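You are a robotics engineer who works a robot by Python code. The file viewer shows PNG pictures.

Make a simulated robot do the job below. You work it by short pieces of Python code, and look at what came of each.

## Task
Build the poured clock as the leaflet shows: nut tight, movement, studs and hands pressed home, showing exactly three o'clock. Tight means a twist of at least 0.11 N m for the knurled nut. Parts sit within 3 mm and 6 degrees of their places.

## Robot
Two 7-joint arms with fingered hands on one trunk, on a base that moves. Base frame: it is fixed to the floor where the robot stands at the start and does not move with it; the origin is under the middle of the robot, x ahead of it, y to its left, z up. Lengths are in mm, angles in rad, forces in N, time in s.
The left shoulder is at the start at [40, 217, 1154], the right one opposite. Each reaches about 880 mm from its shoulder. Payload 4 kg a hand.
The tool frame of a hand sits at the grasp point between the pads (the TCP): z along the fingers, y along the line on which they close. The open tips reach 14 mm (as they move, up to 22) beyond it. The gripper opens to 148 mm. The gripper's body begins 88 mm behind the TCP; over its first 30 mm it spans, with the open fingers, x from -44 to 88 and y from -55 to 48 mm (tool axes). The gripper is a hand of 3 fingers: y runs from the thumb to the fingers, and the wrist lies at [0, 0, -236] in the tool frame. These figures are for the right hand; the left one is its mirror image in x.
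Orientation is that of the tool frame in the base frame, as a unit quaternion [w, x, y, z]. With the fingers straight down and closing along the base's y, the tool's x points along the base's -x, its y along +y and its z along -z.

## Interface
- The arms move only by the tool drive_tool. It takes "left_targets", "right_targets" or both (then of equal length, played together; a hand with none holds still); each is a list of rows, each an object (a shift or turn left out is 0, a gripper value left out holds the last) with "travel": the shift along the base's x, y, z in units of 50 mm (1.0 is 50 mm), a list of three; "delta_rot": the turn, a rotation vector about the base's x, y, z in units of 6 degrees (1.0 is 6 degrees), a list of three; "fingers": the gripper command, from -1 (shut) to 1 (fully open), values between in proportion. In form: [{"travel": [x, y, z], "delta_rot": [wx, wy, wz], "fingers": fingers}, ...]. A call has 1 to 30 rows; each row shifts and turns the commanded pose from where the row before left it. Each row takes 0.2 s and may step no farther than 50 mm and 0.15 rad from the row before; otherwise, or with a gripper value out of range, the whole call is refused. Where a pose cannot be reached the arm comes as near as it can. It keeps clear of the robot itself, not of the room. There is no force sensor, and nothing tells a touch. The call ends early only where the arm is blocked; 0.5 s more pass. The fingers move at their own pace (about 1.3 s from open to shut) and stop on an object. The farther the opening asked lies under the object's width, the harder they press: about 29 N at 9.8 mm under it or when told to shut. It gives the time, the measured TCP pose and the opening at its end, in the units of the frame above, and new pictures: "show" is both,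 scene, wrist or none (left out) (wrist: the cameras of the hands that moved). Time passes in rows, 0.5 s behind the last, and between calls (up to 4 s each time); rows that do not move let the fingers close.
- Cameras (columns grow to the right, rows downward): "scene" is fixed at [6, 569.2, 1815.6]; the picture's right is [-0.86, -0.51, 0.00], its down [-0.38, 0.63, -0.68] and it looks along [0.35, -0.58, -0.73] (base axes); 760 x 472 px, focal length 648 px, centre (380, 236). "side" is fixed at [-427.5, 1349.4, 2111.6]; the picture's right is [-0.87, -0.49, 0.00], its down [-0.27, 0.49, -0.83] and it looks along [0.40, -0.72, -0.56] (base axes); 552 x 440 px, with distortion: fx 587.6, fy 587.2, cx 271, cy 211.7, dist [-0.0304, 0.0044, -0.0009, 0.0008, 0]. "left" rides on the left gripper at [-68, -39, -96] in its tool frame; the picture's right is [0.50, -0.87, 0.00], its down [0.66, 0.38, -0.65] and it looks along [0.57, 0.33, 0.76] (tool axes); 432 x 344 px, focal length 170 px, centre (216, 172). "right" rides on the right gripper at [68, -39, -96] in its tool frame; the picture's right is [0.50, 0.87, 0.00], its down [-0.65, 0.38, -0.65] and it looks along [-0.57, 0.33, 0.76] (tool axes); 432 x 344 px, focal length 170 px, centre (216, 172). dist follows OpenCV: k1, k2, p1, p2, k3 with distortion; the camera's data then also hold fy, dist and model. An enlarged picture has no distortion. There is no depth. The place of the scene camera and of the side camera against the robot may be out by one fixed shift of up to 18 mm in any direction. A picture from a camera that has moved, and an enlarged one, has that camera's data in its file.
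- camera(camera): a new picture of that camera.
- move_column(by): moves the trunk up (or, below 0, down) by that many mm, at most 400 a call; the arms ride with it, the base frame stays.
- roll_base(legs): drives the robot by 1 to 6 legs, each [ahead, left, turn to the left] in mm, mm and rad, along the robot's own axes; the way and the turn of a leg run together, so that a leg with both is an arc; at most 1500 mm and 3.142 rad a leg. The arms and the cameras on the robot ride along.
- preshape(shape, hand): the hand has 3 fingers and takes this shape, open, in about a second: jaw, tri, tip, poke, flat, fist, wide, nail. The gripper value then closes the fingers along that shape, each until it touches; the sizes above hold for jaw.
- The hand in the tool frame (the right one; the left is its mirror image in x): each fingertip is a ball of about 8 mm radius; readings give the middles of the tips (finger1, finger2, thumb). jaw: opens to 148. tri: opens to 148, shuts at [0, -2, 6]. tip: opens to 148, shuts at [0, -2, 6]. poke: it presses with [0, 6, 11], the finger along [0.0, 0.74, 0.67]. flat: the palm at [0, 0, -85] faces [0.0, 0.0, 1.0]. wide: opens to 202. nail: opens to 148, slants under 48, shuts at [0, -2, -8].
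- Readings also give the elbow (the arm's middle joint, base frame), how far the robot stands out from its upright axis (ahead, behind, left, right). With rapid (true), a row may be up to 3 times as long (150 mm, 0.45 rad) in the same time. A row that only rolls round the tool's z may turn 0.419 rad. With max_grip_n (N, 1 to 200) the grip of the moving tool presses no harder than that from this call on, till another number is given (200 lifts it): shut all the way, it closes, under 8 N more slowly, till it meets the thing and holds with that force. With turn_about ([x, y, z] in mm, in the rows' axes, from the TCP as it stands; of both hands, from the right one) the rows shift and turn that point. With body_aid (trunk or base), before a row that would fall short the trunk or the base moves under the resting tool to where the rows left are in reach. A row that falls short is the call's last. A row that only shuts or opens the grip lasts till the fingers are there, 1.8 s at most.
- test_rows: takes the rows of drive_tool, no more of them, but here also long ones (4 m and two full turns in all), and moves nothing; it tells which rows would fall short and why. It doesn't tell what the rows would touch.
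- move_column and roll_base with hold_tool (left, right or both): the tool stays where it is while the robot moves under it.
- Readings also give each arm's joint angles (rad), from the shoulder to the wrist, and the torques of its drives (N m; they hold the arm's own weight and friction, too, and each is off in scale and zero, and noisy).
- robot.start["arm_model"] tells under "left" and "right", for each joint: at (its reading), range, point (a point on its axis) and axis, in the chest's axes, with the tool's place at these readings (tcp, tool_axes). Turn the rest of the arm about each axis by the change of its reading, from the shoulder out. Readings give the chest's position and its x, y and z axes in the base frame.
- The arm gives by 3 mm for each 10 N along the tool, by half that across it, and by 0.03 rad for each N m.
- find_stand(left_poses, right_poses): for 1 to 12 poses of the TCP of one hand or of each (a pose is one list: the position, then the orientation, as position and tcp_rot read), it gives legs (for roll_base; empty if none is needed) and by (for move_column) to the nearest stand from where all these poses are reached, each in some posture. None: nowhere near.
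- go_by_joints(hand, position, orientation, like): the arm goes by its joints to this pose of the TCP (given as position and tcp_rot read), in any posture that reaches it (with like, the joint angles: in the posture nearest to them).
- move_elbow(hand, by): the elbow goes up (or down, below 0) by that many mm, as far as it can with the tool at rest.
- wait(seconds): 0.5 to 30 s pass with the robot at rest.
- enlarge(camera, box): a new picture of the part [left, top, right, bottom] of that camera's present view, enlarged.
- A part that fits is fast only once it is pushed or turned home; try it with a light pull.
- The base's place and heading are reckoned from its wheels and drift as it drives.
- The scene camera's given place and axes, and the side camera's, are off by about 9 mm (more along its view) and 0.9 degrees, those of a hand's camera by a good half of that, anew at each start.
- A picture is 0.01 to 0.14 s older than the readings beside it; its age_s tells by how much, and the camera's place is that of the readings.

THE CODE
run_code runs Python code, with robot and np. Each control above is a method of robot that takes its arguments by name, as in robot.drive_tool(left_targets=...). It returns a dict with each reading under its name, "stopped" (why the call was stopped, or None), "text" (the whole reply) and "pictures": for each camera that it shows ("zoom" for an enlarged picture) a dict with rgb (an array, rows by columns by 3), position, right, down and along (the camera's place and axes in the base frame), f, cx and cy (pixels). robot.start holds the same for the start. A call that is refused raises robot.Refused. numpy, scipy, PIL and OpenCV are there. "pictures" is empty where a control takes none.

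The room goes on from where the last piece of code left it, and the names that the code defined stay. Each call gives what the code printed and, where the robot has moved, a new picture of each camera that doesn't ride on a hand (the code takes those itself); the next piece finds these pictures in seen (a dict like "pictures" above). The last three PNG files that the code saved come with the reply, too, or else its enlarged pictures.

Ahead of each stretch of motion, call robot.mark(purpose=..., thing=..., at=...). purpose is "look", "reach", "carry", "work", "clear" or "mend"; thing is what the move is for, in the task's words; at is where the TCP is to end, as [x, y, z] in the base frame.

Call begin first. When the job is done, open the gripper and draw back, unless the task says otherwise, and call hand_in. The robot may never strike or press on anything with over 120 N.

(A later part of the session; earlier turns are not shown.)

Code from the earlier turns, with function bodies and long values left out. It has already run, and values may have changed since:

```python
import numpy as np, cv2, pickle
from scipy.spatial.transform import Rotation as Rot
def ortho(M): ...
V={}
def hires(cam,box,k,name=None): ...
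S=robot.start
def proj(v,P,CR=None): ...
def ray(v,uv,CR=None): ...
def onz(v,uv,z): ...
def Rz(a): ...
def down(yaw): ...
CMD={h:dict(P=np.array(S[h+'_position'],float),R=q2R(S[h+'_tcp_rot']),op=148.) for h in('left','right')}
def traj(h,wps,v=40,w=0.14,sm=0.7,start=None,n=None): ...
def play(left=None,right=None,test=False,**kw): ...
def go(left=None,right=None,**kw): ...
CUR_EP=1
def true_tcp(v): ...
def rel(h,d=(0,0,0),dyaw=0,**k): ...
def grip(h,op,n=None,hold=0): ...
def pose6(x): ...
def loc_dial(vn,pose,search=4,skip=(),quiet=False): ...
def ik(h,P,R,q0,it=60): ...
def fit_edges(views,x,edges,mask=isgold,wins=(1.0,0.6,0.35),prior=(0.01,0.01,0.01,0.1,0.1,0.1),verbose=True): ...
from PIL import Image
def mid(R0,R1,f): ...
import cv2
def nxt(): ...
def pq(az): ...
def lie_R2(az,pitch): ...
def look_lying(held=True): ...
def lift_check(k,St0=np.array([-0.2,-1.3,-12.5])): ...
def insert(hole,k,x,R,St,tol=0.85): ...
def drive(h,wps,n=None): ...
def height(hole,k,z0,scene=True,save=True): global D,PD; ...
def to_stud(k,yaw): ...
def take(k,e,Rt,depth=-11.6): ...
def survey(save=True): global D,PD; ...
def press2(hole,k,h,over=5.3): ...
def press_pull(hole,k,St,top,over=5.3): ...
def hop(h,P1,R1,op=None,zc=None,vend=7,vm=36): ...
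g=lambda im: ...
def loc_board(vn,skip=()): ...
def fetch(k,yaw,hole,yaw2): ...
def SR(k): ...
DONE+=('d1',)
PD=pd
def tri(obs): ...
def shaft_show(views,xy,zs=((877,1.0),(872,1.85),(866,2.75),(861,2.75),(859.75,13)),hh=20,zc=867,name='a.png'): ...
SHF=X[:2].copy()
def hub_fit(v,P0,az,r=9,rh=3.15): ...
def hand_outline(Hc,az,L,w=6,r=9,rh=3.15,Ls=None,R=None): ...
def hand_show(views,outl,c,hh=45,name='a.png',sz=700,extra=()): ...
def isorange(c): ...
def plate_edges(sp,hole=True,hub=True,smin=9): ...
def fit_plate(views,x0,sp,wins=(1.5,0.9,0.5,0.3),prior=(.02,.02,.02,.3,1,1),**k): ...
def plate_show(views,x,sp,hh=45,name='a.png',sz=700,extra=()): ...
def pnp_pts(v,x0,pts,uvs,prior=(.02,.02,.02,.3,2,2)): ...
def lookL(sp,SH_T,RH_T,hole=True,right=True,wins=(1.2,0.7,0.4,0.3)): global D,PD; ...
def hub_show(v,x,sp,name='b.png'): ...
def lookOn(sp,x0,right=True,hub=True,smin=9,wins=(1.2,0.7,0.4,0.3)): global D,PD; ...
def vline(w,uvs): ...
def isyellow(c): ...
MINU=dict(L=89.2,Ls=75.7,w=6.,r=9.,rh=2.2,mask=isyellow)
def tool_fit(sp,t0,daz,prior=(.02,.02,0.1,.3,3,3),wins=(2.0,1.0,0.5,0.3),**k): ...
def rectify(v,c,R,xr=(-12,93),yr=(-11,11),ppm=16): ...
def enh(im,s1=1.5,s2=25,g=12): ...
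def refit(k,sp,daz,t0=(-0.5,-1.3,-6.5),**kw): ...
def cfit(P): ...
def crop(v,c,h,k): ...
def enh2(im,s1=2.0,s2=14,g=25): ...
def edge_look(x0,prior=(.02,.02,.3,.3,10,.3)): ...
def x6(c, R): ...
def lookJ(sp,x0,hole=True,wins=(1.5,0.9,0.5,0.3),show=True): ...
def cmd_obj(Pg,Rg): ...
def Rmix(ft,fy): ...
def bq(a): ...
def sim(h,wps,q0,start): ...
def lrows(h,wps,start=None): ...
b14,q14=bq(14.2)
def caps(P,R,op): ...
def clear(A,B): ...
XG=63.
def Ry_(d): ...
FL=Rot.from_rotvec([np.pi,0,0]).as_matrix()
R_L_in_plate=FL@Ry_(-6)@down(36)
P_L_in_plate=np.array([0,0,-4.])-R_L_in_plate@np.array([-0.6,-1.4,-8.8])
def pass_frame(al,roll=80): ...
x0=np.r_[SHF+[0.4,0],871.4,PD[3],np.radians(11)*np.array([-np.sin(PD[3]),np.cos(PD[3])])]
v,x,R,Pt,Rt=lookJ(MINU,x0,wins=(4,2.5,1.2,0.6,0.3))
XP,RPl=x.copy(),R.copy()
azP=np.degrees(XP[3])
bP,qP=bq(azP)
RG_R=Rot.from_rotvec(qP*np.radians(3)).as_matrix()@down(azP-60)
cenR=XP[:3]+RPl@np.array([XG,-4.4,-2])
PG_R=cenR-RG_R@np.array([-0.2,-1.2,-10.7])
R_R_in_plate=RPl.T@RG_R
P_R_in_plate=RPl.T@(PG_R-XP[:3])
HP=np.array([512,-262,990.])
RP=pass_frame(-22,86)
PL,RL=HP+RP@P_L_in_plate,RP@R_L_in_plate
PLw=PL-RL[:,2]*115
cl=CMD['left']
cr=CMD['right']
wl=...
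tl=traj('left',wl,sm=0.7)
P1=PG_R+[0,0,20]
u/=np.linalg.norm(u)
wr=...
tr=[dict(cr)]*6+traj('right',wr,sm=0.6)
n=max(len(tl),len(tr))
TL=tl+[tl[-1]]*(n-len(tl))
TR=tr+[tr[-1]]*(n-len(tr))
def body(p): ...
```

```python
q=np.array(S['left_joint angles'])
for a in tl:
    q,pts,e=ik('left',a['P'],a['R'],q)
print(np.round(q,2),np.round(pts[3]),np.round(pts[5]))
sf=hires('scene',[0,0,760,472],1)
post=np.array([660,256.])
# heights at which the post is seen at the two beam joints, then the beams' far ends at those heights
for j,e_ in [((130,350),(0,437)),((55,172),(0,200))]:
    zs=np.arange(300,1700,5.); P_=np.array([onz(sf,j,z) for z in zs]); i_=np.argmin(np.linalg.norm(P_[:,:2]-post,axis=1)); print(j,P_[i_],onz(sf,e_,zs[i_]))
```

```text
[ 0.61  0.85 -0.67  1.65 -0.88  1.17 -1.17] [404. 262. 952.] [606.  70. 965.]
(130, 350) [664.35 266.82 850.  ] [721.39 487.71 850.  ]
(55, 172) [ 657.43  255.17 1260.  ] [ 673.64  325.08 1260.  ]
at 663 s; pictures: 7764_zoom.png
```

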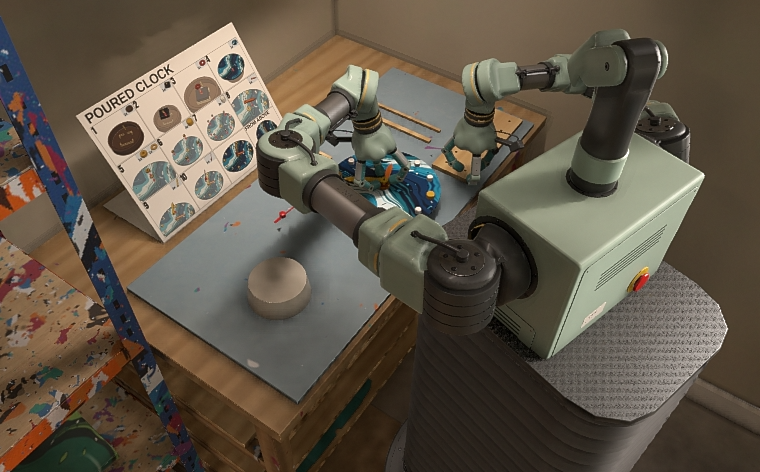

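```python
robot.mark(purpose='mend',thing='yellow minute hand (right hand to its blade, left hand to wait)',at=[float(q) for q in P1])
r=go(left=tl,right=tr); print(S['left_elbow'],S['left_joint angles'],S['right_elbow'],S['right_joint angles'])
def lookR(x0,wins=(2,1.2,0.6,0.3),dial=True,scene=True,box=[20,0,412,300],prior=(.02,.02,0.3,.3,1,1)):
    i=nxt(); v=hires('right',box,5,'r%d'%i); v['ep']=CUR_EP; v['e']=np.zeros(6); vs=[v]
    if dial: loc_dial('r%d'%i,PD,skip=DONE)
    Pt,Rt=true_tcp(v)
    x,R=fit_plate([v],x0,MINU,wins=wins,prior=prior)
    if scene:
        s=hires('scene',[335,140,435,215],6,'sc%d'%i); vs.append(s); x,R=fit_plate(vs,x,MINU,wins=(0.7,0.4,0.3),prior=(.02,.02,0.02,.3,1,1))
    print('cmd-true',CMD['right']['P']-Pt,'TCP in plate',R.T@(Pt-x[:3]),'rot err deg',np.degrees(Rot.from_matrix((R.T@Rt)@R_R_in_plate.T).as_rotvec()))
    plate_show(vs,x,MINU,hh=62)
    return v,x,R,Pt,Rt
v,x,R,Pt,Rt=lookR(XP); print('want',P_R_in_plate)
```

```text
[395.1, 267.3, 950.6] [0.586, 0.831, -0.648, 1.651, -0.895, 1.18, -1.178] [335.4, -459.5, 1081.2] [1.361, 0.108, -1.344, 1.237, 2.063, -2.157, 0.646]
r255 n 10 med 0.08 max 0.38 e [-0.53 -0.51 -0.45 -1.55  2.53 -1.83]
pos [ 497.19 -320.91  871.26] yaw 18.1 tilt deg [-1.25  9.03] n [146] med 0.024
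pos [ 497.19 -321.05  870.91] yaw 18.2 tilt deg [-1.98  8.64] n [147, 109] med 0.053
cmd-true [-0.27 -0.99 -0.08] TCP in plate [62.21 -2.82  8.22] rot err deg [ 0.07  0.13 -0.06]
want [ 64.89  -3.8  -11.56]
at 667 s; pictures: scene, side, a.png
```

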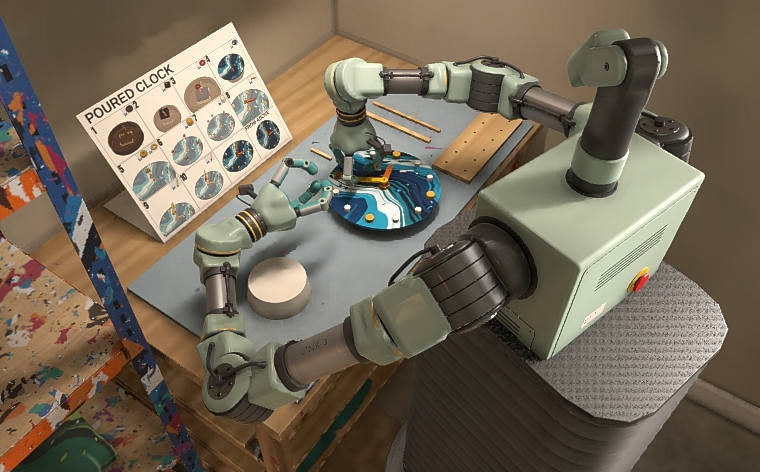

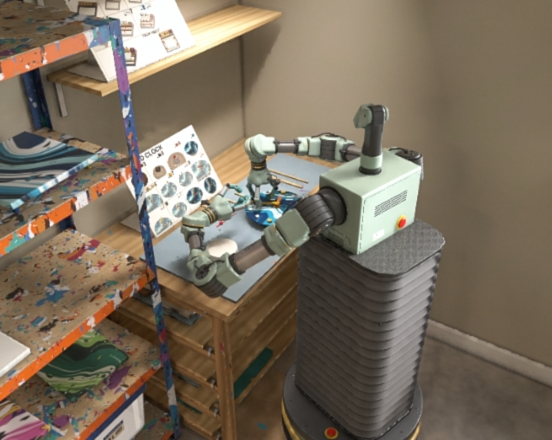

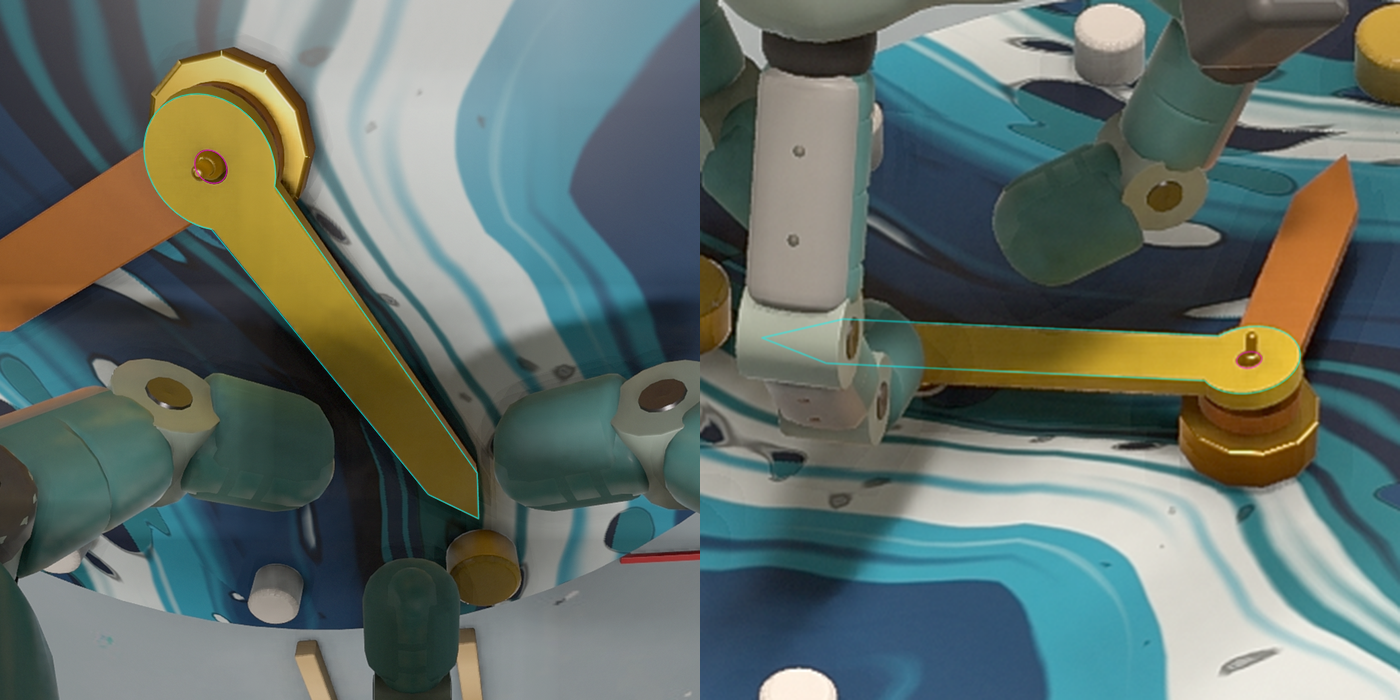

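```python
d=x[:3]+R@P_R_in_plate-Pt; d[2]=849.5-Pt[2]; print(d)
c=CMD['right']
t=traj('right',[dict(P=c['P']+np.r_[d[:2],-9],v=10),dict(P=c['P']+d,v=6)],sm=0.5)
for a in t: a['op']=34
robot.mark(purpose='mend',thing='yellow minute hand (grip its blade)',at=[float(q) for q in t[-1]['P']])
r=go(right=t); print(S['right_opening'])
v,x,R,Pt,Rt=lookR(x); print('want',P_R_in_plate,Pt)
```

```text
[ -0.15  -0.78 -19.95]
33.5
r256 n 9 med 0.09 max 0.89 e [-0.38 -0.14  1.09  1.94 -1.92  4.99]
pos [ 496.88 -321.38  870.87] yaw 18.3 tilt deg [-1.29  8.75] n [150] med 0.023
pos [ 496.92 -321.39  870.76] yaw 18.3 tilt deg [-1.7   8.62] n [149, 114] med 0.054
cmd-true [ 0.49 -1.25 -1.29] TCP in plate [ 64.37  -3.27 -10.36] rot err deg [-0.24 -0.11 -0.02]
want [ 64.89  -3.8  -11.56] [ 556.77 -304.7   850.71]
at 668 s; pictures: scene, side, a.png
```

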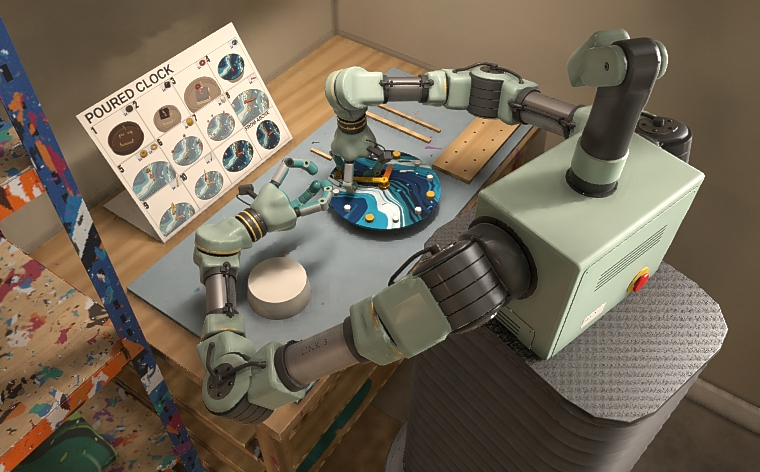

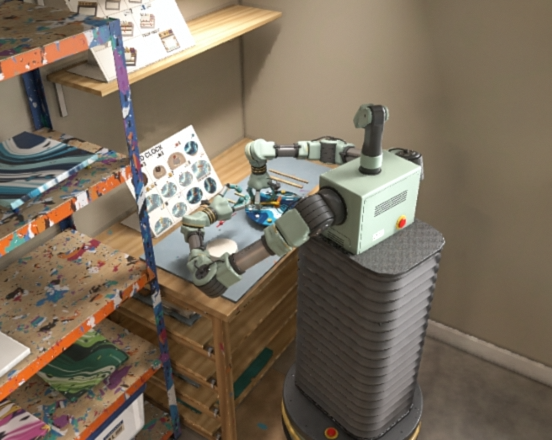

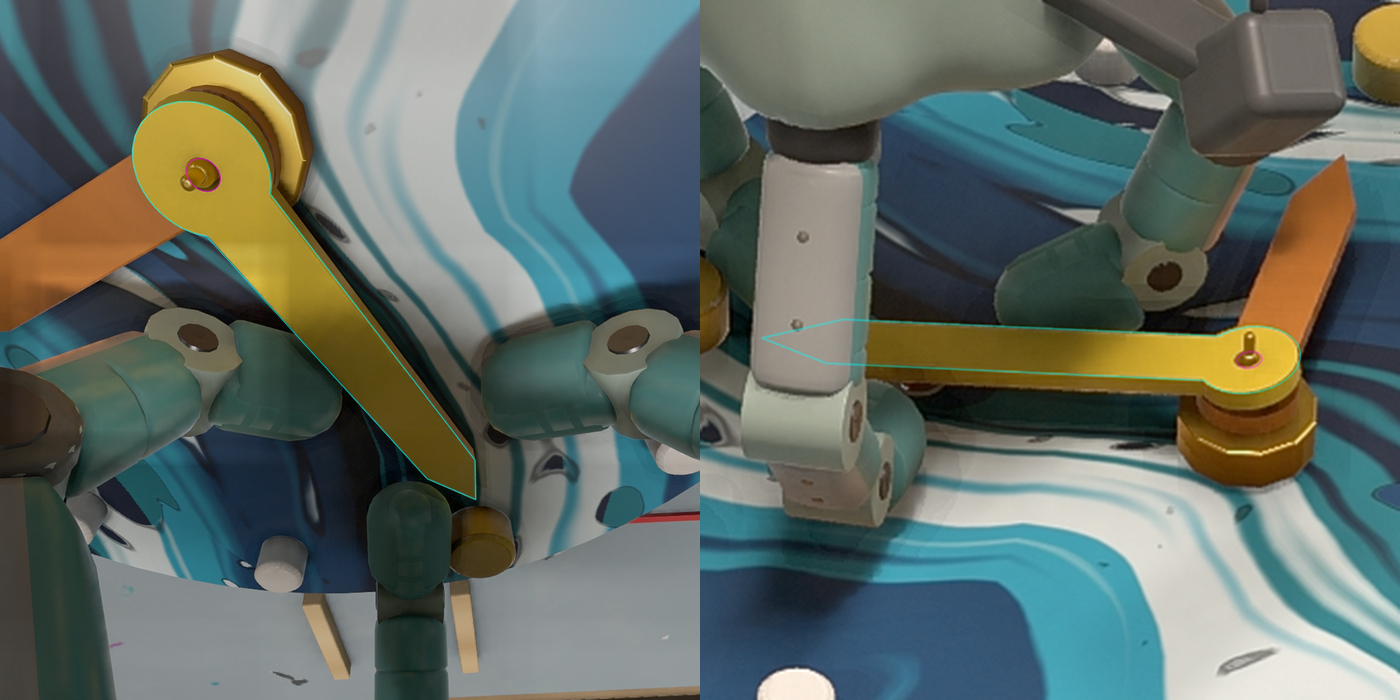

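```python
drive('right',[rel('right',(0.1,-0.3,-0.9),op=34)])
grip('right',0,n=6); print(S['right_opening'],S['right_fingertips'])
c=CMD['right']; hub0=x[:3].copy()
dR=Rot.from_rotvec(-qP*np.radians(3)).as_matrix()
def about(hub0,hub1,dR,c): return dict(P=hub1+dR@(c['P']-hub0),R=dR@c['R'],op=0)
t=[about(hub0,hub0+[0,0,0.8],Rot.from_rotvec(-qP*np.radians(1.5)).as_matrix(),c),about(hub0,hub0+[0,0,2.5],dR,c),about(hub0,hub0+[0,0,4.5],dR,c)]
drive('right',t); print(S['right_opening'])
x0=x.copy(); x0[2]+=4; x0[4:]*=5.7/8.7
v,x,R,Pt,Rt=lookR(x0,wins=(3,2,1.2,0.6,0.3)); print('want',P_R_in_plate,Pt)
```

```text
10.6 [[16.1, 9.3, -8.5], [-14.4, 7.7, -8.0], [0.4, -9.5, -8.7]]
6.8
r257 n 9 med 0.09 max 0.29 e [-0.74  0.22 -0.67 -0.29 -0.31  1.79]
pos [ 496.81 -320.99  875.7 ] yaw 21.3 tilt deg [-5.87  4.9 ] n [102] med 0.047
pos [ 496.8  -320.9   875.89] yaw 21.0 tilt deg [-5.12  3.88] n [121, 109] med 0.053
cmd-true [-0.04 -2.12 -1.32] TCP in plate [ 65.12  -5.19 -12.47] rot err deg [ 4.72  0.65 -2.44]
want [ 64.89  -3.8  -11.56] [ 558.42 -303.79  857.62]
at 671 s; pictures: scene, side, a.png
```

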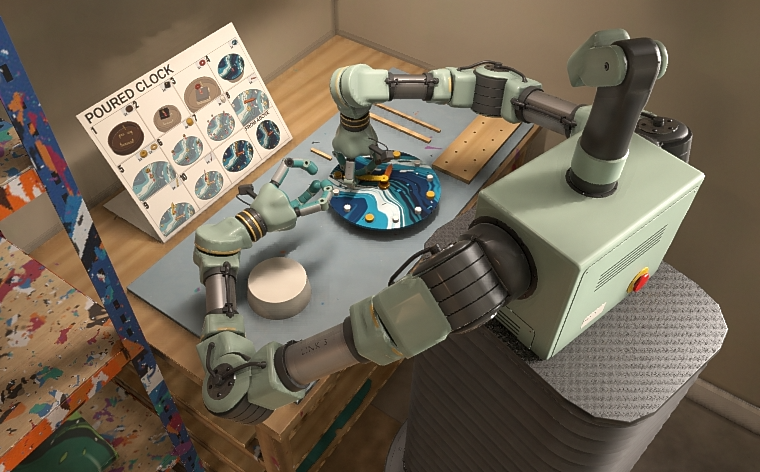

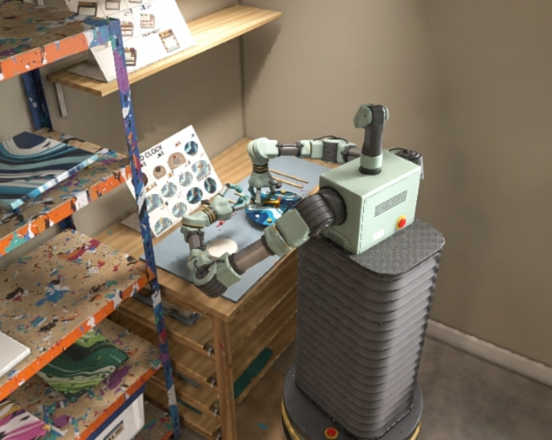

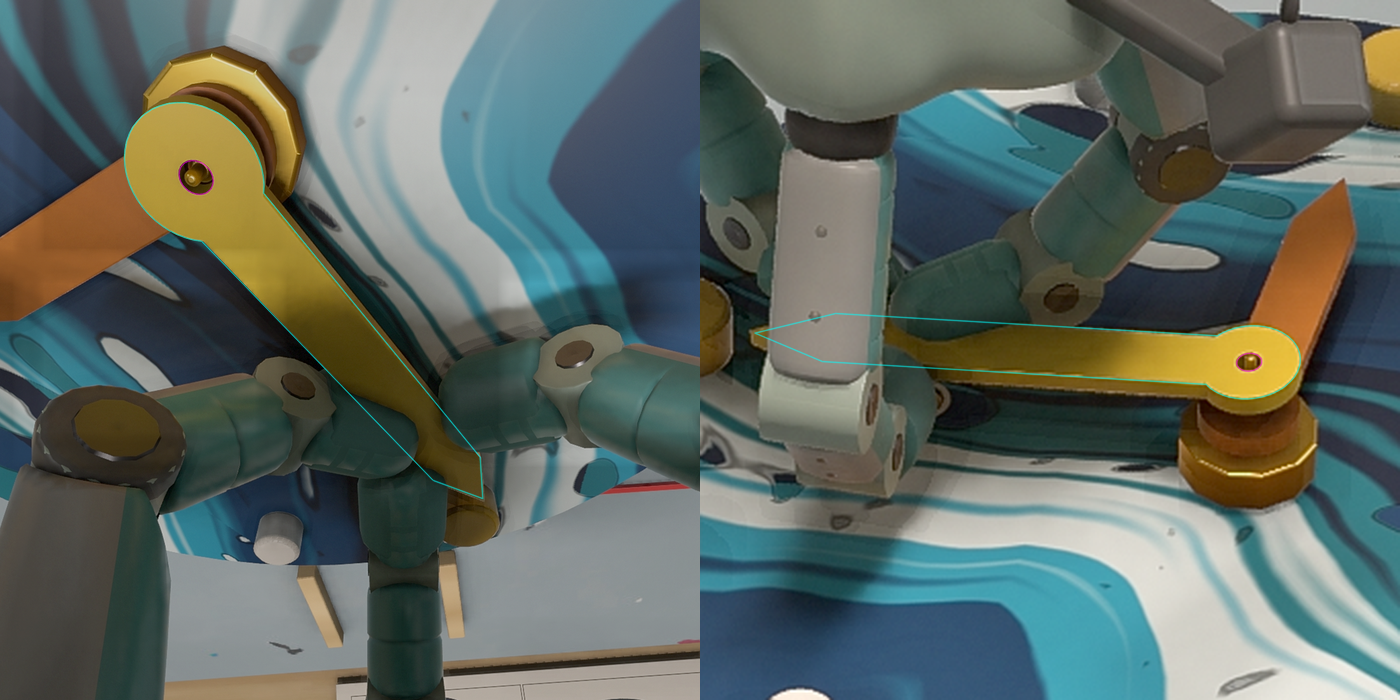

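```python
print(S['right_fingertips'])
for tp in S['right_fingertips']:
    print(R.T@(Pt+Rt@(np.array(tp)+[-0.2,-1.2,-2.2])-x[:3]))
c_=proj(v,x[:3]+R@[64,0,0]); im=crop(v,c_,190,2.2); Image.fromarray((255*(im/255.)**0.6).astype(np.uint8)).save('a.png')
lv=hires('left',[120,60,330,260],6,'l%d'%nxt()); lv['ep']=CUR_EP; lv['e']=np.zeros(6); print(proj(lv,x[:3]+R@[64,0,0]))
Image.fromarray(cv2.resize(lv['rgb'],None,fx=0.7,fy=0.7)).save('b.png')
```

```text
[[15.1, 7.7, -7.8], [-10.2, 4.9, -9.8], [0.0, -5.5, -8.6]]
[63.09 10.41 -1.66]
[ 72.04 -13.46  -0.23]
[58.28 -9.07 -2.48]
[-120.23 -190.03]
at 671 s; pictures: a.png, b.png
```

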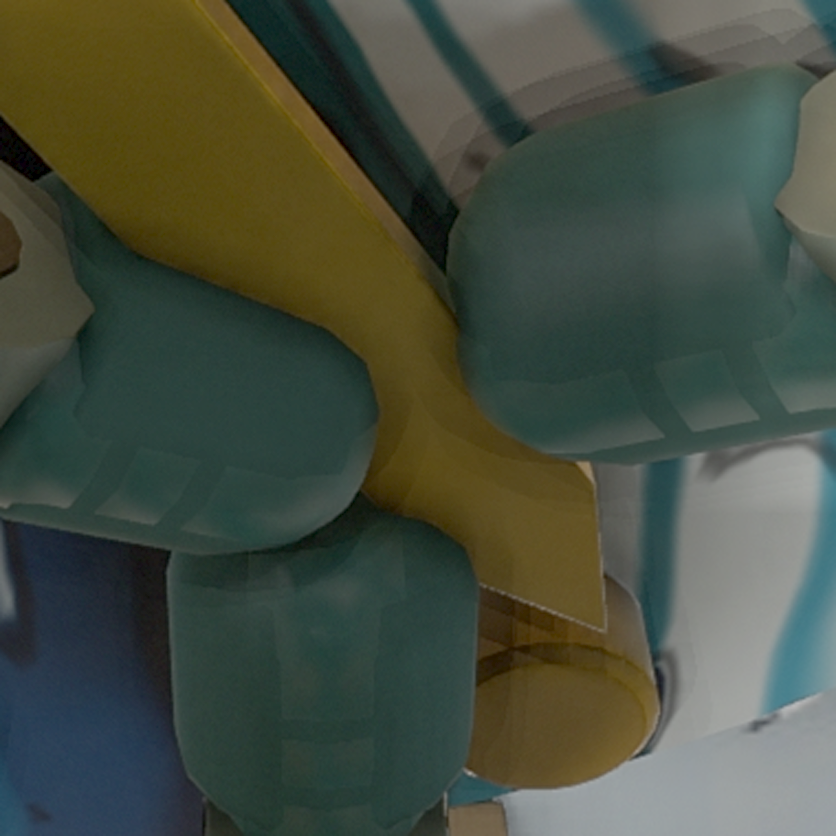

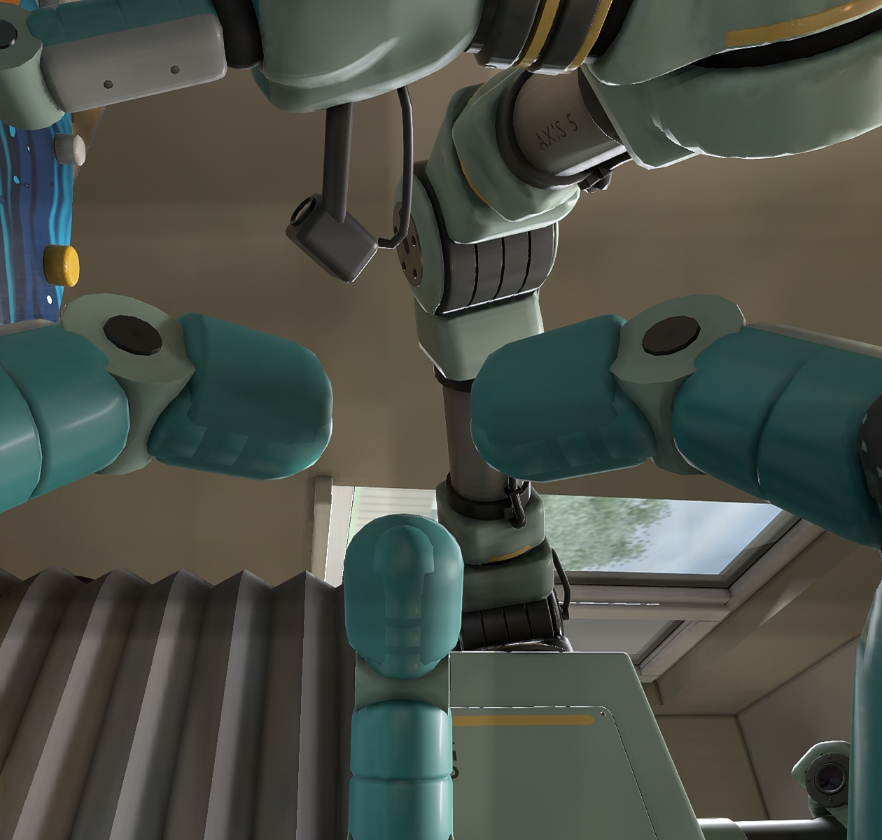

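```python
drive('right',[rel('right',(0,0,0),op=0)]*3,n=3); print(S['right_opening'],S['right_fingertips'])
v,x,R,Pt,Rt=lookR(x,wins=(3,2,1.2,0.6,0.3))
for tp in S['right_fingertips']:
    print(R.T@(Pt+Rt@(np.array(tp)+[-0.2,-1.2,-2.2])-x[:3]))
c_=proj(v,x[:3]+R@[64,0,0]); im=crop(v,c_,190,2.2); Image.fromarray((255*(im/255.)**0.6).astype(np.uint8)).save('b.png')
```

```text
7.5 [[16.0, 9.7, -7.7], [-11.2, 5.4, -9.3], [0.0, -5.5, -8.6]]
r259 n 9 med 0.08 max 0.21 e [-0.64  0.27 -0.59 -0.43  0.08  1.31]
pos [ 496.7  -319.75  877.88] yaw 21.5 tilt deg [-3.59  4.23] n [109] med 0.034
pos [ 496.76 -319.87  877.47] yaw 20.0 tilt deg [-4.77  5.34] n [114, 106] med 0.051
cmd-true [ 0.08 -1.95 -1.31] TCP in plate [ 65.15  -5.37 -12.66] rot err deg [ 3.92 -0.51 -1.49]
[63.99 12.09 -1.99]
[ 72.91 -13.98  -0.6 ]
[58.17 -9.21 -2.76]
at 672 s; pictures: scene, side, a.png, b.png
```

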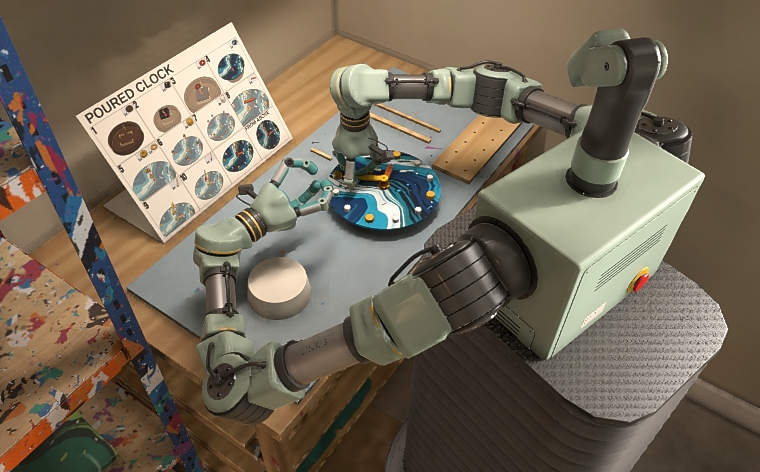

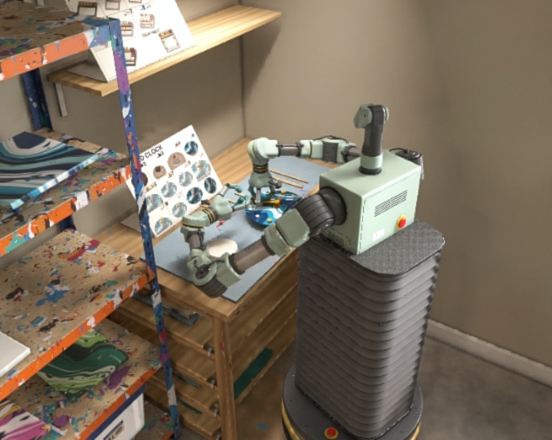

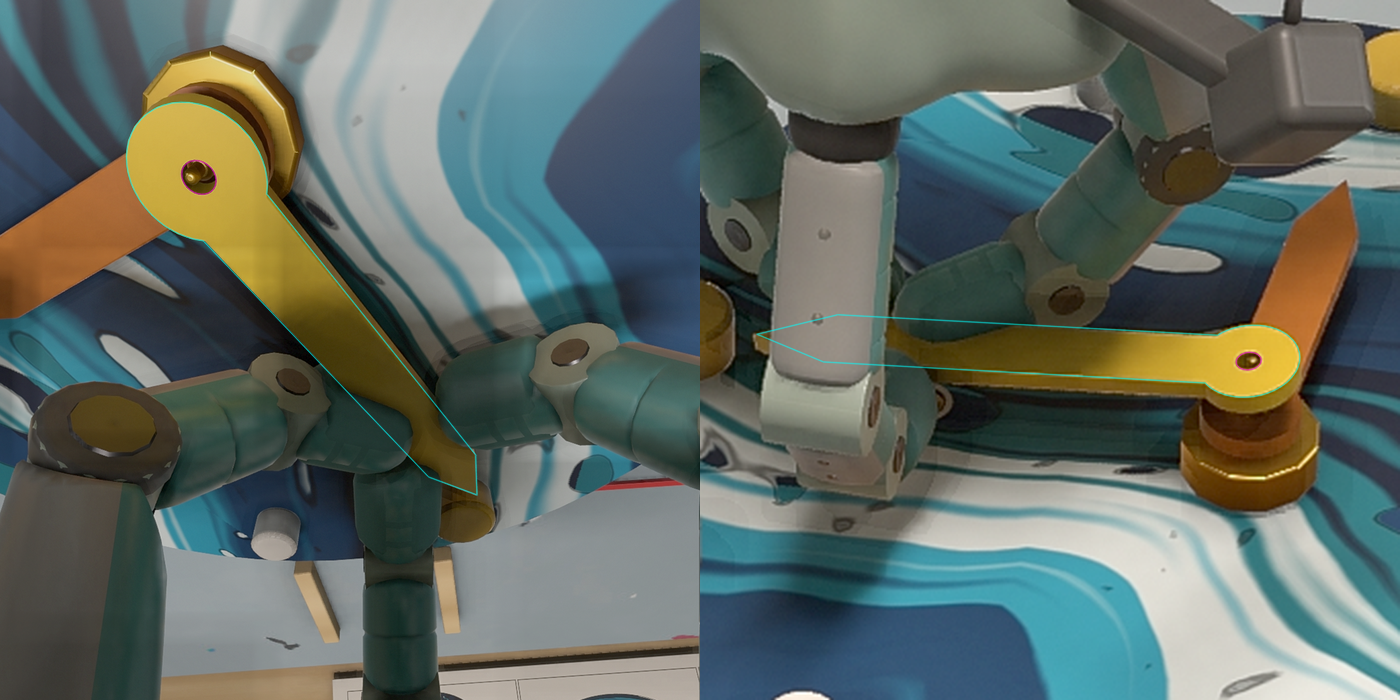

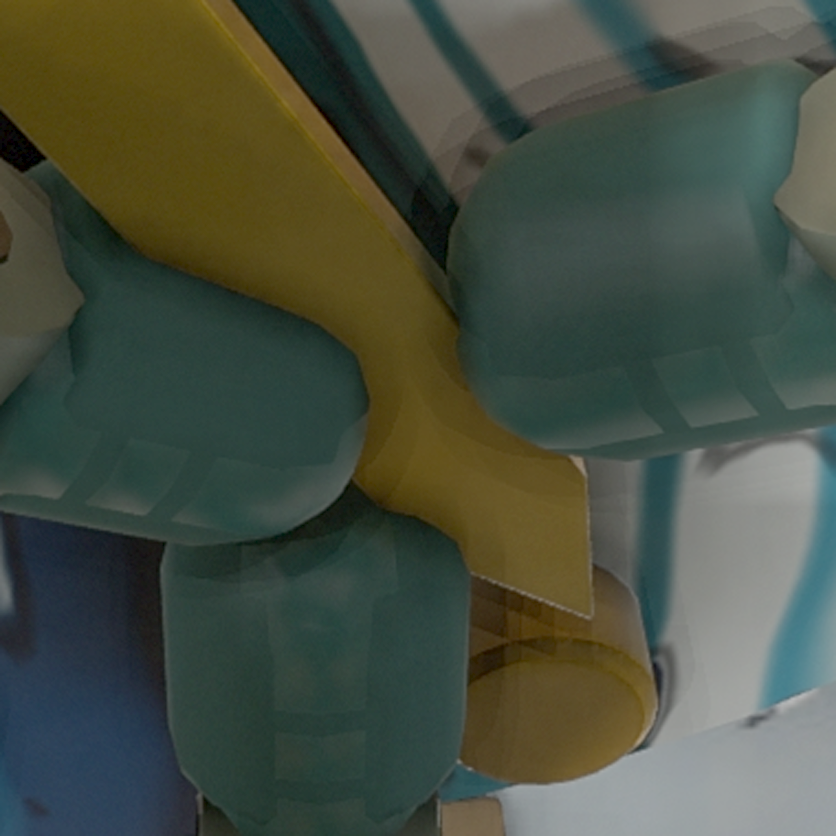

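```python
robot.mark(purpose='mend',thing='yellow minute hand (lift off, turn over)',at=[float(q) for q in CMD['right']['P']+[0,0,16]])
drive('right',[rel('right',(0,-0.4,3),op=0),rel('right',(0,-0.5,9),op=0),rel('right',(0,-0.5,16),op=0)]); print(S['right_opening'],S['right_fingertips'])
x0=x.copy(); x0[2]+=16
v,x,R,Pt,Rt=lookR(x0,wins=(4,2.5,1.2,0.6,0.3),prior=(.02,.02,0.1,.3,1,1))
for tp in S['right_fingertips']:
    print(R.T@(Pt+Rt@(np.array(tp)+[-0.2,-1.2,-2.2])-x[:3]))
```

```text
6.6 [[14.6, 8.4, -8.4], [-11.2, 5.4, -9.3], [0.7, -6.5, -8.3]]
r260 n 10 med 0.09 max 0.18 e [-1.26 -0.73 -0.73  1.64  0.17  2.66]
pos [ 496.2  -320.49  892.02] yaw 21.6 tilt deg [-1.34  2.95] n [108] med 0.054
pos [ 496.36 -320.74  891.27] yaw 21.7 tilt deg [-2.56  2.23] n [105, 100] med 0.092
cmd-true [ 0.23 -1.83 -1.47] TCP in plate [ 64.22  -7.43 -14.34] rot err deg [ 3.02  3.03 -3.19]
[63.63  8.34 -3.28]
[ 72.49 -16.08  -2.66]
[ 56.58 -10.75  -4.32]
at 673 s; pictures: scene, side, a.png
```

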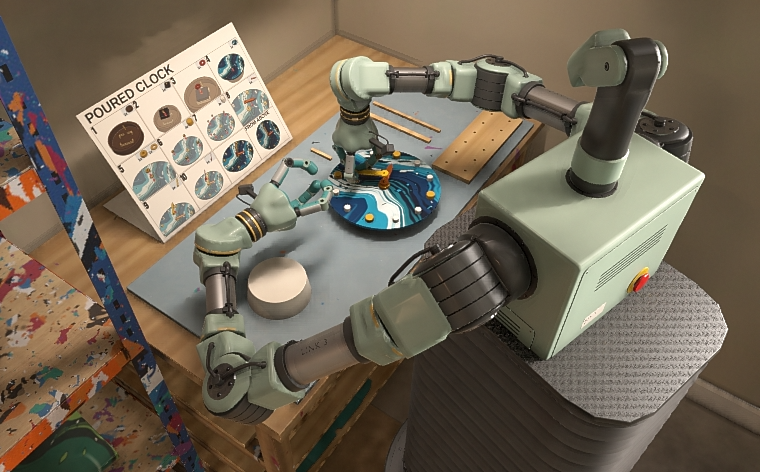

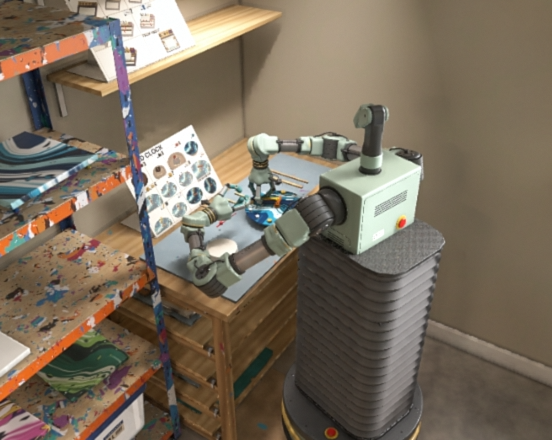

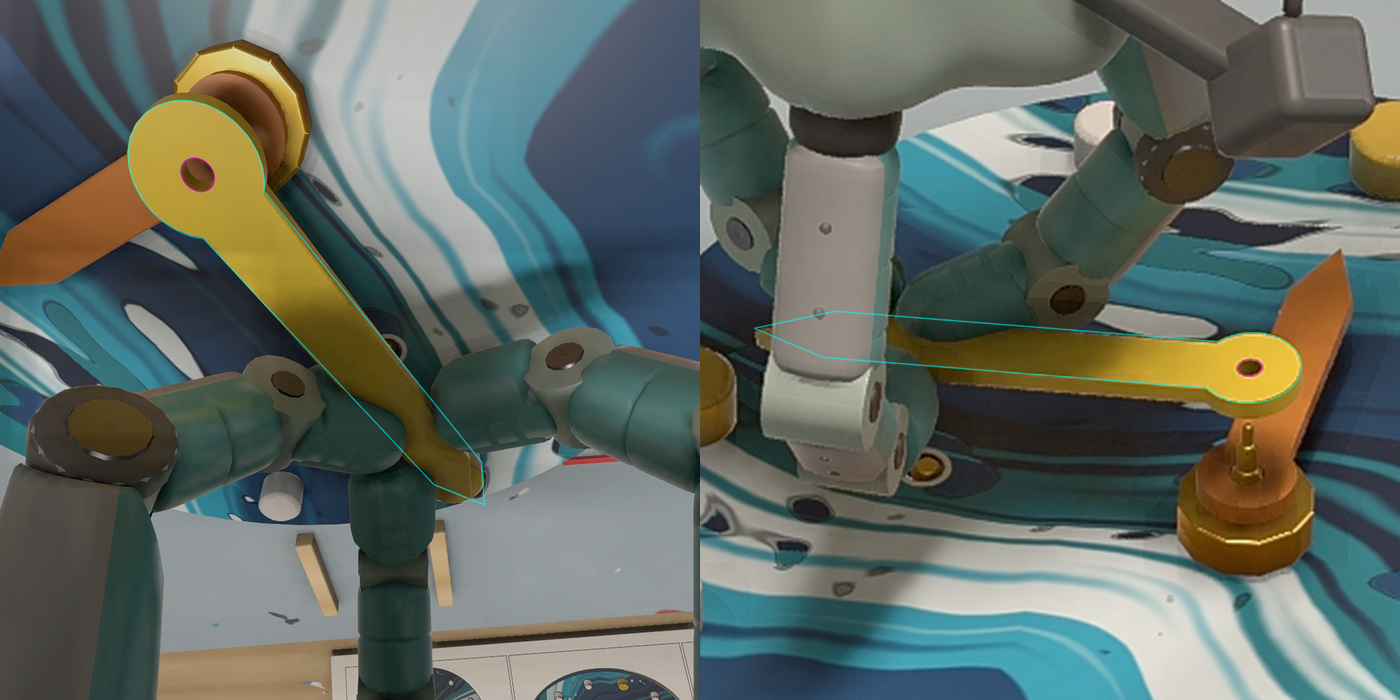

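```python
def x6(c,R):
    z=R[:,2]; ax=np.cross([0,0,1],z); s_=np.linalg.norm(ax); rv=ax/max(s_,1e-9)*np.arctan2(s_,z[2]); Y=Rot.from_rotvec(rv).as_matrix().T@R
    return np.r_[c,np.arctan2(Y[1,0],Y[0,0]),rv[:2]]
def plate3d_edges(sp,face=0):
    """edges of the plate that a camera at C (plate frame) sees: near face outline, hole, and silhouette edges of the far face"""
    base=plate_edges(sp)
    def f(C):
        P,T=base(C); near=0. if C[2]>-2 else -4.; far=-4.-near
        out=np.c_[T[:,1],-T[:,0],np.zeros(len(T))]; ctr=np.c_[np.clip(P[:,0],0,70),np.zeros(len(P)),np.zeros(len(P))]
        out*=np.sign(((P-ctr)*out).sum(1))[:,None]; hole=np.linalg.norm(P[:,:2],axis=1)<3
        vis=(((C-P)*out).sum(1)>0)&~hole
        Q=P.copy(); Q[:,2]=np.where(vis,far,near)
        return Q,T
    return f
def fit3(views,x0,wins=(2,1.2,0.6,0.3),prior=(.02,.02,.02,.3,.3,.3),mask=None):
    return fit_edges(views,x0,plate3d_edges(MINU),mask=mask or (lambda c:(c[...,0]>c[...,2]*1.5)&(c[...,1]>c[...,0]*0.62)),wins=wins,prior=prior)
def show3(views,x,name='a.png',hh=58,sz=700):
    R=pose6(x); o=hand_outline(x[:3],0,89.2,w=6,r=9,rh=2.2,Ls=75.7,R=R); hand_show(views,o+[o[0]-4*R[:,2]],x[:3]+R[:,0]*40,hh,name,sz)
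res_={}
for k,z in [('257',875.9),('259',877.4),('260',892)]:
    vv=V['r'+k]; Pt,Rt=true_tcp(vv)
    Rr0=Rot.from_rotvec(np.radians([4.5,0,-2.0])).as_matrix()@R_R_in_plate; R0=Rt@Rr0.T; x0=x6(Pt-R0@np.array([65.1,-5.2,-12.3]),R0)
    x,R=fit3([vv],x0,wins=(3,2,1.2,0.6,0.3),prior=(.1,.1,.1,1,1,1)); x,R=fit3([vv,V['sc'+k]],x,wins=(0.8,0.5,0.3))
    print(k,'TCP in plate',R.T@(Pt-x[:3]),'rot err deg',np.degrees(Rot.from_matrix((R.T@Rt)@R_R_in_plate.T).as_rotvec()))
show3([vv,V['sc260']],x)
```

```text
pos [ 496.8  -320.93  875.86] yaw 20.9 tilt deg [-4.14  3.74] n [124] med 0.022
pos [ 496.79 -320.89  875.91] yaw 20.9 tilt deg [-4.68  3.58] n [124, 109] med 0.055
257 TCP in plate [ 65.04  -5.18 -12.95] rot err deg [ 4.4   1.08 -2.37]
pos [ 496.75 -319.84  877.54] yaw 19.9 tilt deg [-4.75  5.46] n [125] med 0.049
pos [ 496.75 -319.85  877.5 ] yaw 19.9 tilt deg [-4.84  5.43] n [125, 103] med 0.056
259 TCP in plate [ 65.2   -5.19 -12.56] rot err deg [ 3.95 -0.61 -1.32]
pos [ 496.94 -322.15  887.65] yaw 22.8 tilt deg [-5.95 -3.42] n [86] med 0.055
pos [ 496.32 -320.66  891.41] yaw 19.6 tilt deg [-2.43  4.71] n [127, 91] med 0.066
260 TCP in plate [ 65.    -5.35 -11.81] rot err deg [ 2.04  0.79 -1.04]
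at 673 s; pictures: a.png
```

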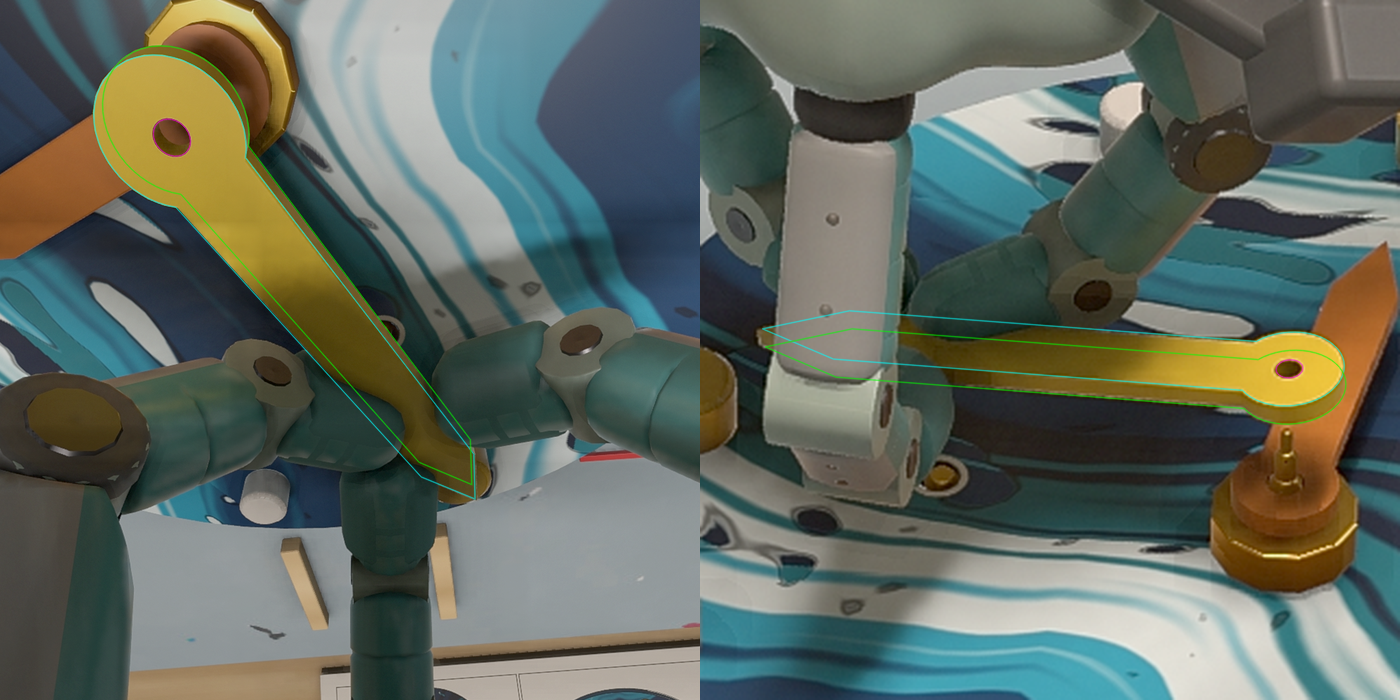

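```python
T_in=R.T@(Pt-x[:3]); R_in=R.T@Rt
cr=CMD['right']; cl=CMD['left']
PR=HP+RP@T_in; RRt=ortho(RP@R_in@Rt.T@cr['R'])
wr=[dict(P=cr['P']+[0,0,10],v=9,op=0),dict(P=cr['P']+[2,4,40],R=mid(cr['R'],RRt,0.15),v=18,w=0.09,op=0),dict(P=PR,R=RRt,v=25,w=0.115,op=0)]
tr=traj('right',wr,sm=0.9)
for a in tr: a['op']=0
PLs=PL-RL[:,2]*22
tl_=traj('left',[dict(P=PLs,R=RL,v=20,op=25)],sm=0.8); tl=[dict(cl)]*(len(tr)-len(tl_)+1)+tl_
n=max(len(tl),len(tr)); TL=tl+[tl[-1]]*(n-len(tl)); TR=tr+[tr[-1]]*(n-len(tr))
def bodyR(p): return body(dict(p,op=8))
print(n,[round(clear(body(a),bodyR(b))) for a,b in zip(TL,TR)])
print('right low',[round((bodyR(a)[0][:,2]-bodyR(a)[1]).min()) for a in TR])
q=np.array(S['right_joint angles'])
for a in tr: q,pts,e=ik('right',a['P'],a['R'],q)
print(np.round(q,2),np.round(pts[3]),np.round(pts[5]))
assert play(tl,tr,test=True)
robot.mark(purpose='mend',thing='yellow minute hand (turn over, hand to hand)',at=[float(q) for q in PR])
r=play(tl,tr); print(S['right_opening'],S['right_elbow'],S['right_joint angles'],S['left_joint angles'])
i=nxt(); vL=hires('left',[20,0,412,270],5,'l%d'%i); vR=hires('right',[20,0,412,300],5,'r%d'%i)
for w_ in (vL,vR): w_['ep']=CUR_EP; w_['e']=np.zeros(6)
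Image.fromarray(np.hstack([cv2.resize(vL['rgb'],(980,675),interpolation=cv2.INTER_AREA),cv2.resize(vR['rgb'],(882,675),interpolation=cv2.INTER_AREA)])).save('b.png')
```

```text
20 [71, 72, 76, 83, 92, 100, 108, 111, 112, 115, 117, 119, 120, 117, 106, 87, 66, 45, 32, 28]
right low [877, 883, 892, 901, 909, 916, 921, 925, 927, 930, 933, 936, 932, 928, 924, 919, 914, 911, 910, 910]
[ 0.72  0.32 -0.52  1.51  2.17 -1.2   0.37] [ 206. -511.  904.] [ 469. -485.  997.]
6.6 [201.6, -500.9, 902.9] [0.707, 0.319, -0.506, 1.539, 2.147, -1.206, 0.393] [0.66, 0.679, -0.747, 1.723, -0.986, 0.949, -0.984]
at 677 s; pictures: scene, side, b.png
```

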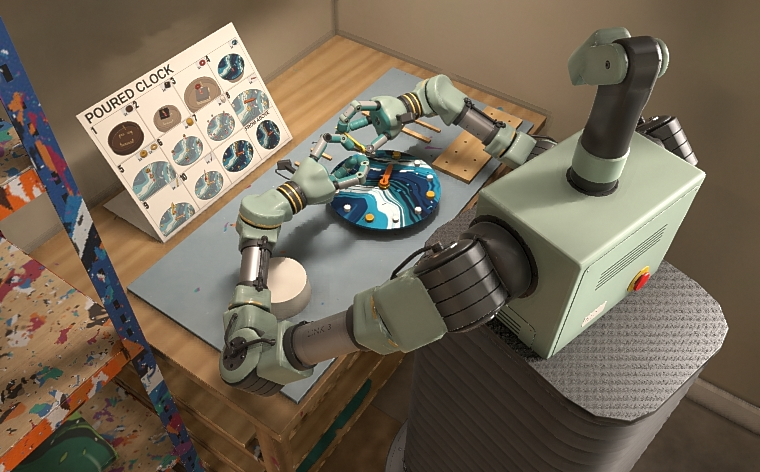

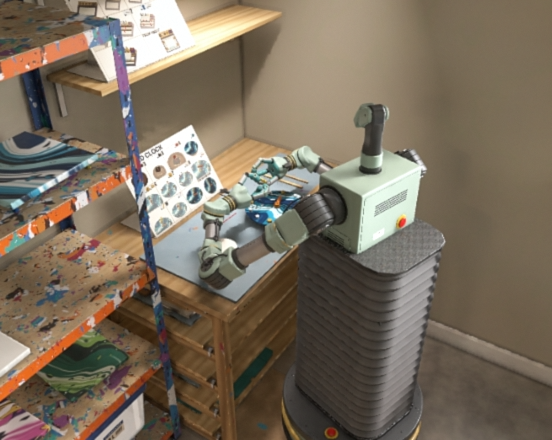

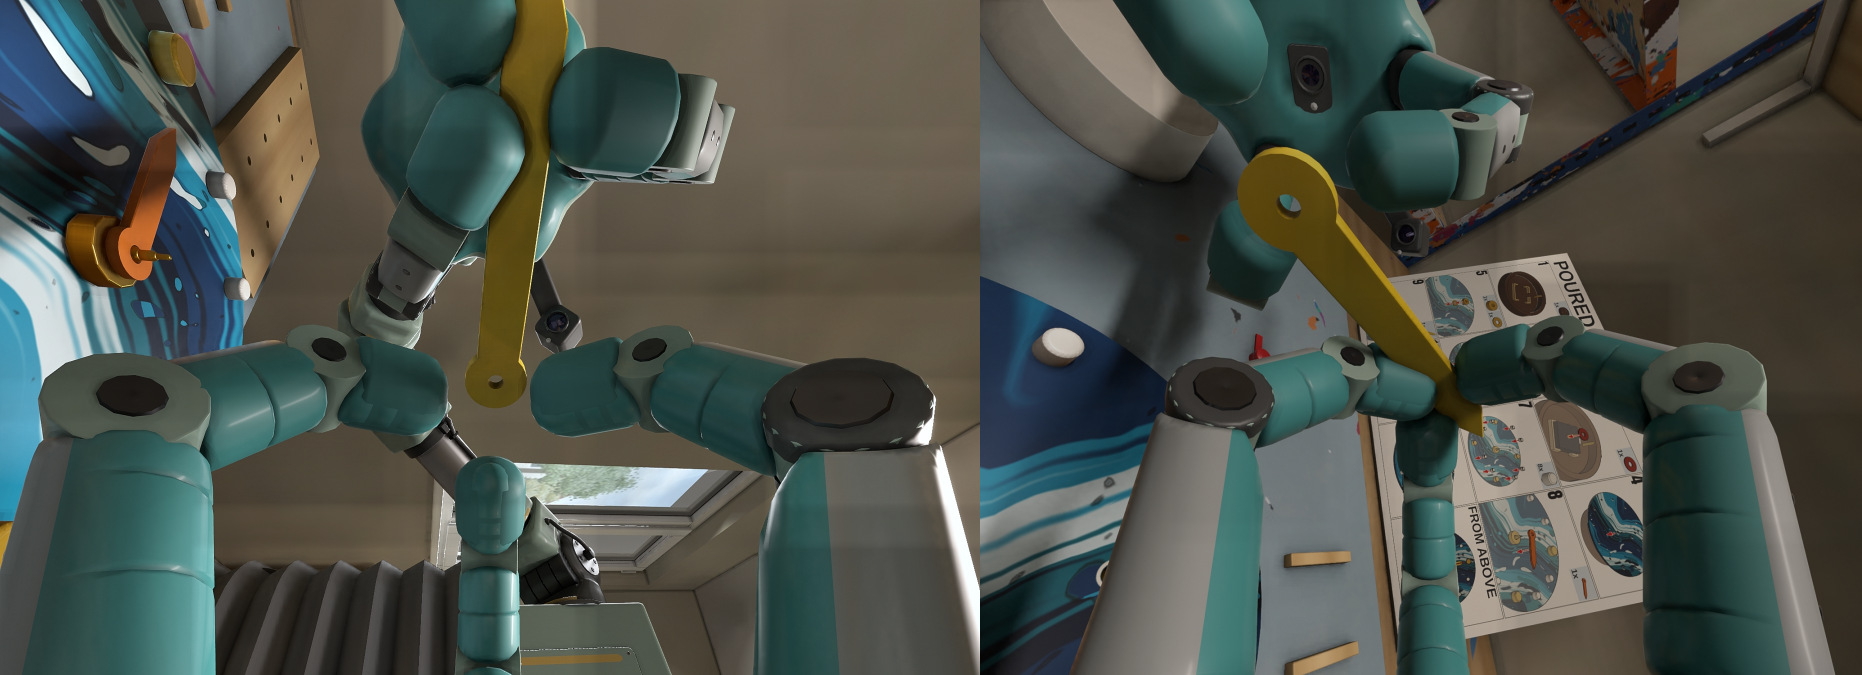

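```python
def fitL(v,x0,wins=(4,2.5,1.2,0.6,0.3),prior=(.02,.02,.02,1,1,1)):
    Pt,Rt=true_tcp(v); x,R=fit3([v],x0,wins=wins,prior=prior)
    t_=Rt.T@(x[:3]-Pt); want=(FL@R_L_in_plate); err=np.degrees(Rot.from_matrix((R.T@Rt)@want.T).as_rotvec())
    print('hub top in left tool',t_,'rot err (plate axes)',err,'cmd-true',CMD['left']['P']-Pt)
    return x,R,Pt,Rt,t_
Rf=RP@FL; x0=x6(HP+RP@[0,0,-4],Rf)
Pt,Rt=true_tcp(vL)
# start from the hole as seen in the picture
hole=np.array([495,381.])*2; C_,d_=ray(vL,hole); x0[:3]=C_+d_*((x0[:3]-C_)@Rf[:,2])/(d_@Rf[:,2]); print(x0[:3]-HP)
x,R,Pt,Rt,t_=fitL(vL,x0)
PtR,RtR=true_tcp(vR); R0=RtR@R_in.T
xr,Rr=fit3([vR],x6(PtR-R0@T_in,R0),wins=(2,1.2,0.6,0.3),prior=(.05,.05,.05,1,1,1))
print('right view: TCP in plate',Rr.T@(PtR-xr[:3]),'rot',np.degrees(Rot.from_matrix((Rr.T@RtR)@R_in.T).as_rotvec()),'diff of views',xr[:3]+Rr@[0,0,-4]-x[:3],np.degrees(Rot.from_matrix(R.T@Rr@FL).as_rotvec()))
show3([vL],x,sz=900); show3([vR],xr,name='b.png')
```

```text
[-0.09  4.37  0.18]
pos [ 514.6  -255.03  989.86] yaw -22.1 tilt deg [-88.79  38.11] n [107] med 0.061
hub top in left tool [-0.34 -2.55 12.15] rot err (plate axes) [ 2.54 -1.17 -1.16] cmd-true [-0.36 -2.31  0.87]
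pos [ 512.46 -261.28  992.17] yaw -22.3 tilt deg [ 77.7  -30.67] n [124] med 0.081
right view: TCP in plate [ 65.13  -4.91 -11.47] rot [ 2.49 -0.65  0.16] diff of views [-0.68 -2.55  1.86] [ 0.13 -1.68 -0.57]
at 677 s; pictures: a.png, b.png
```

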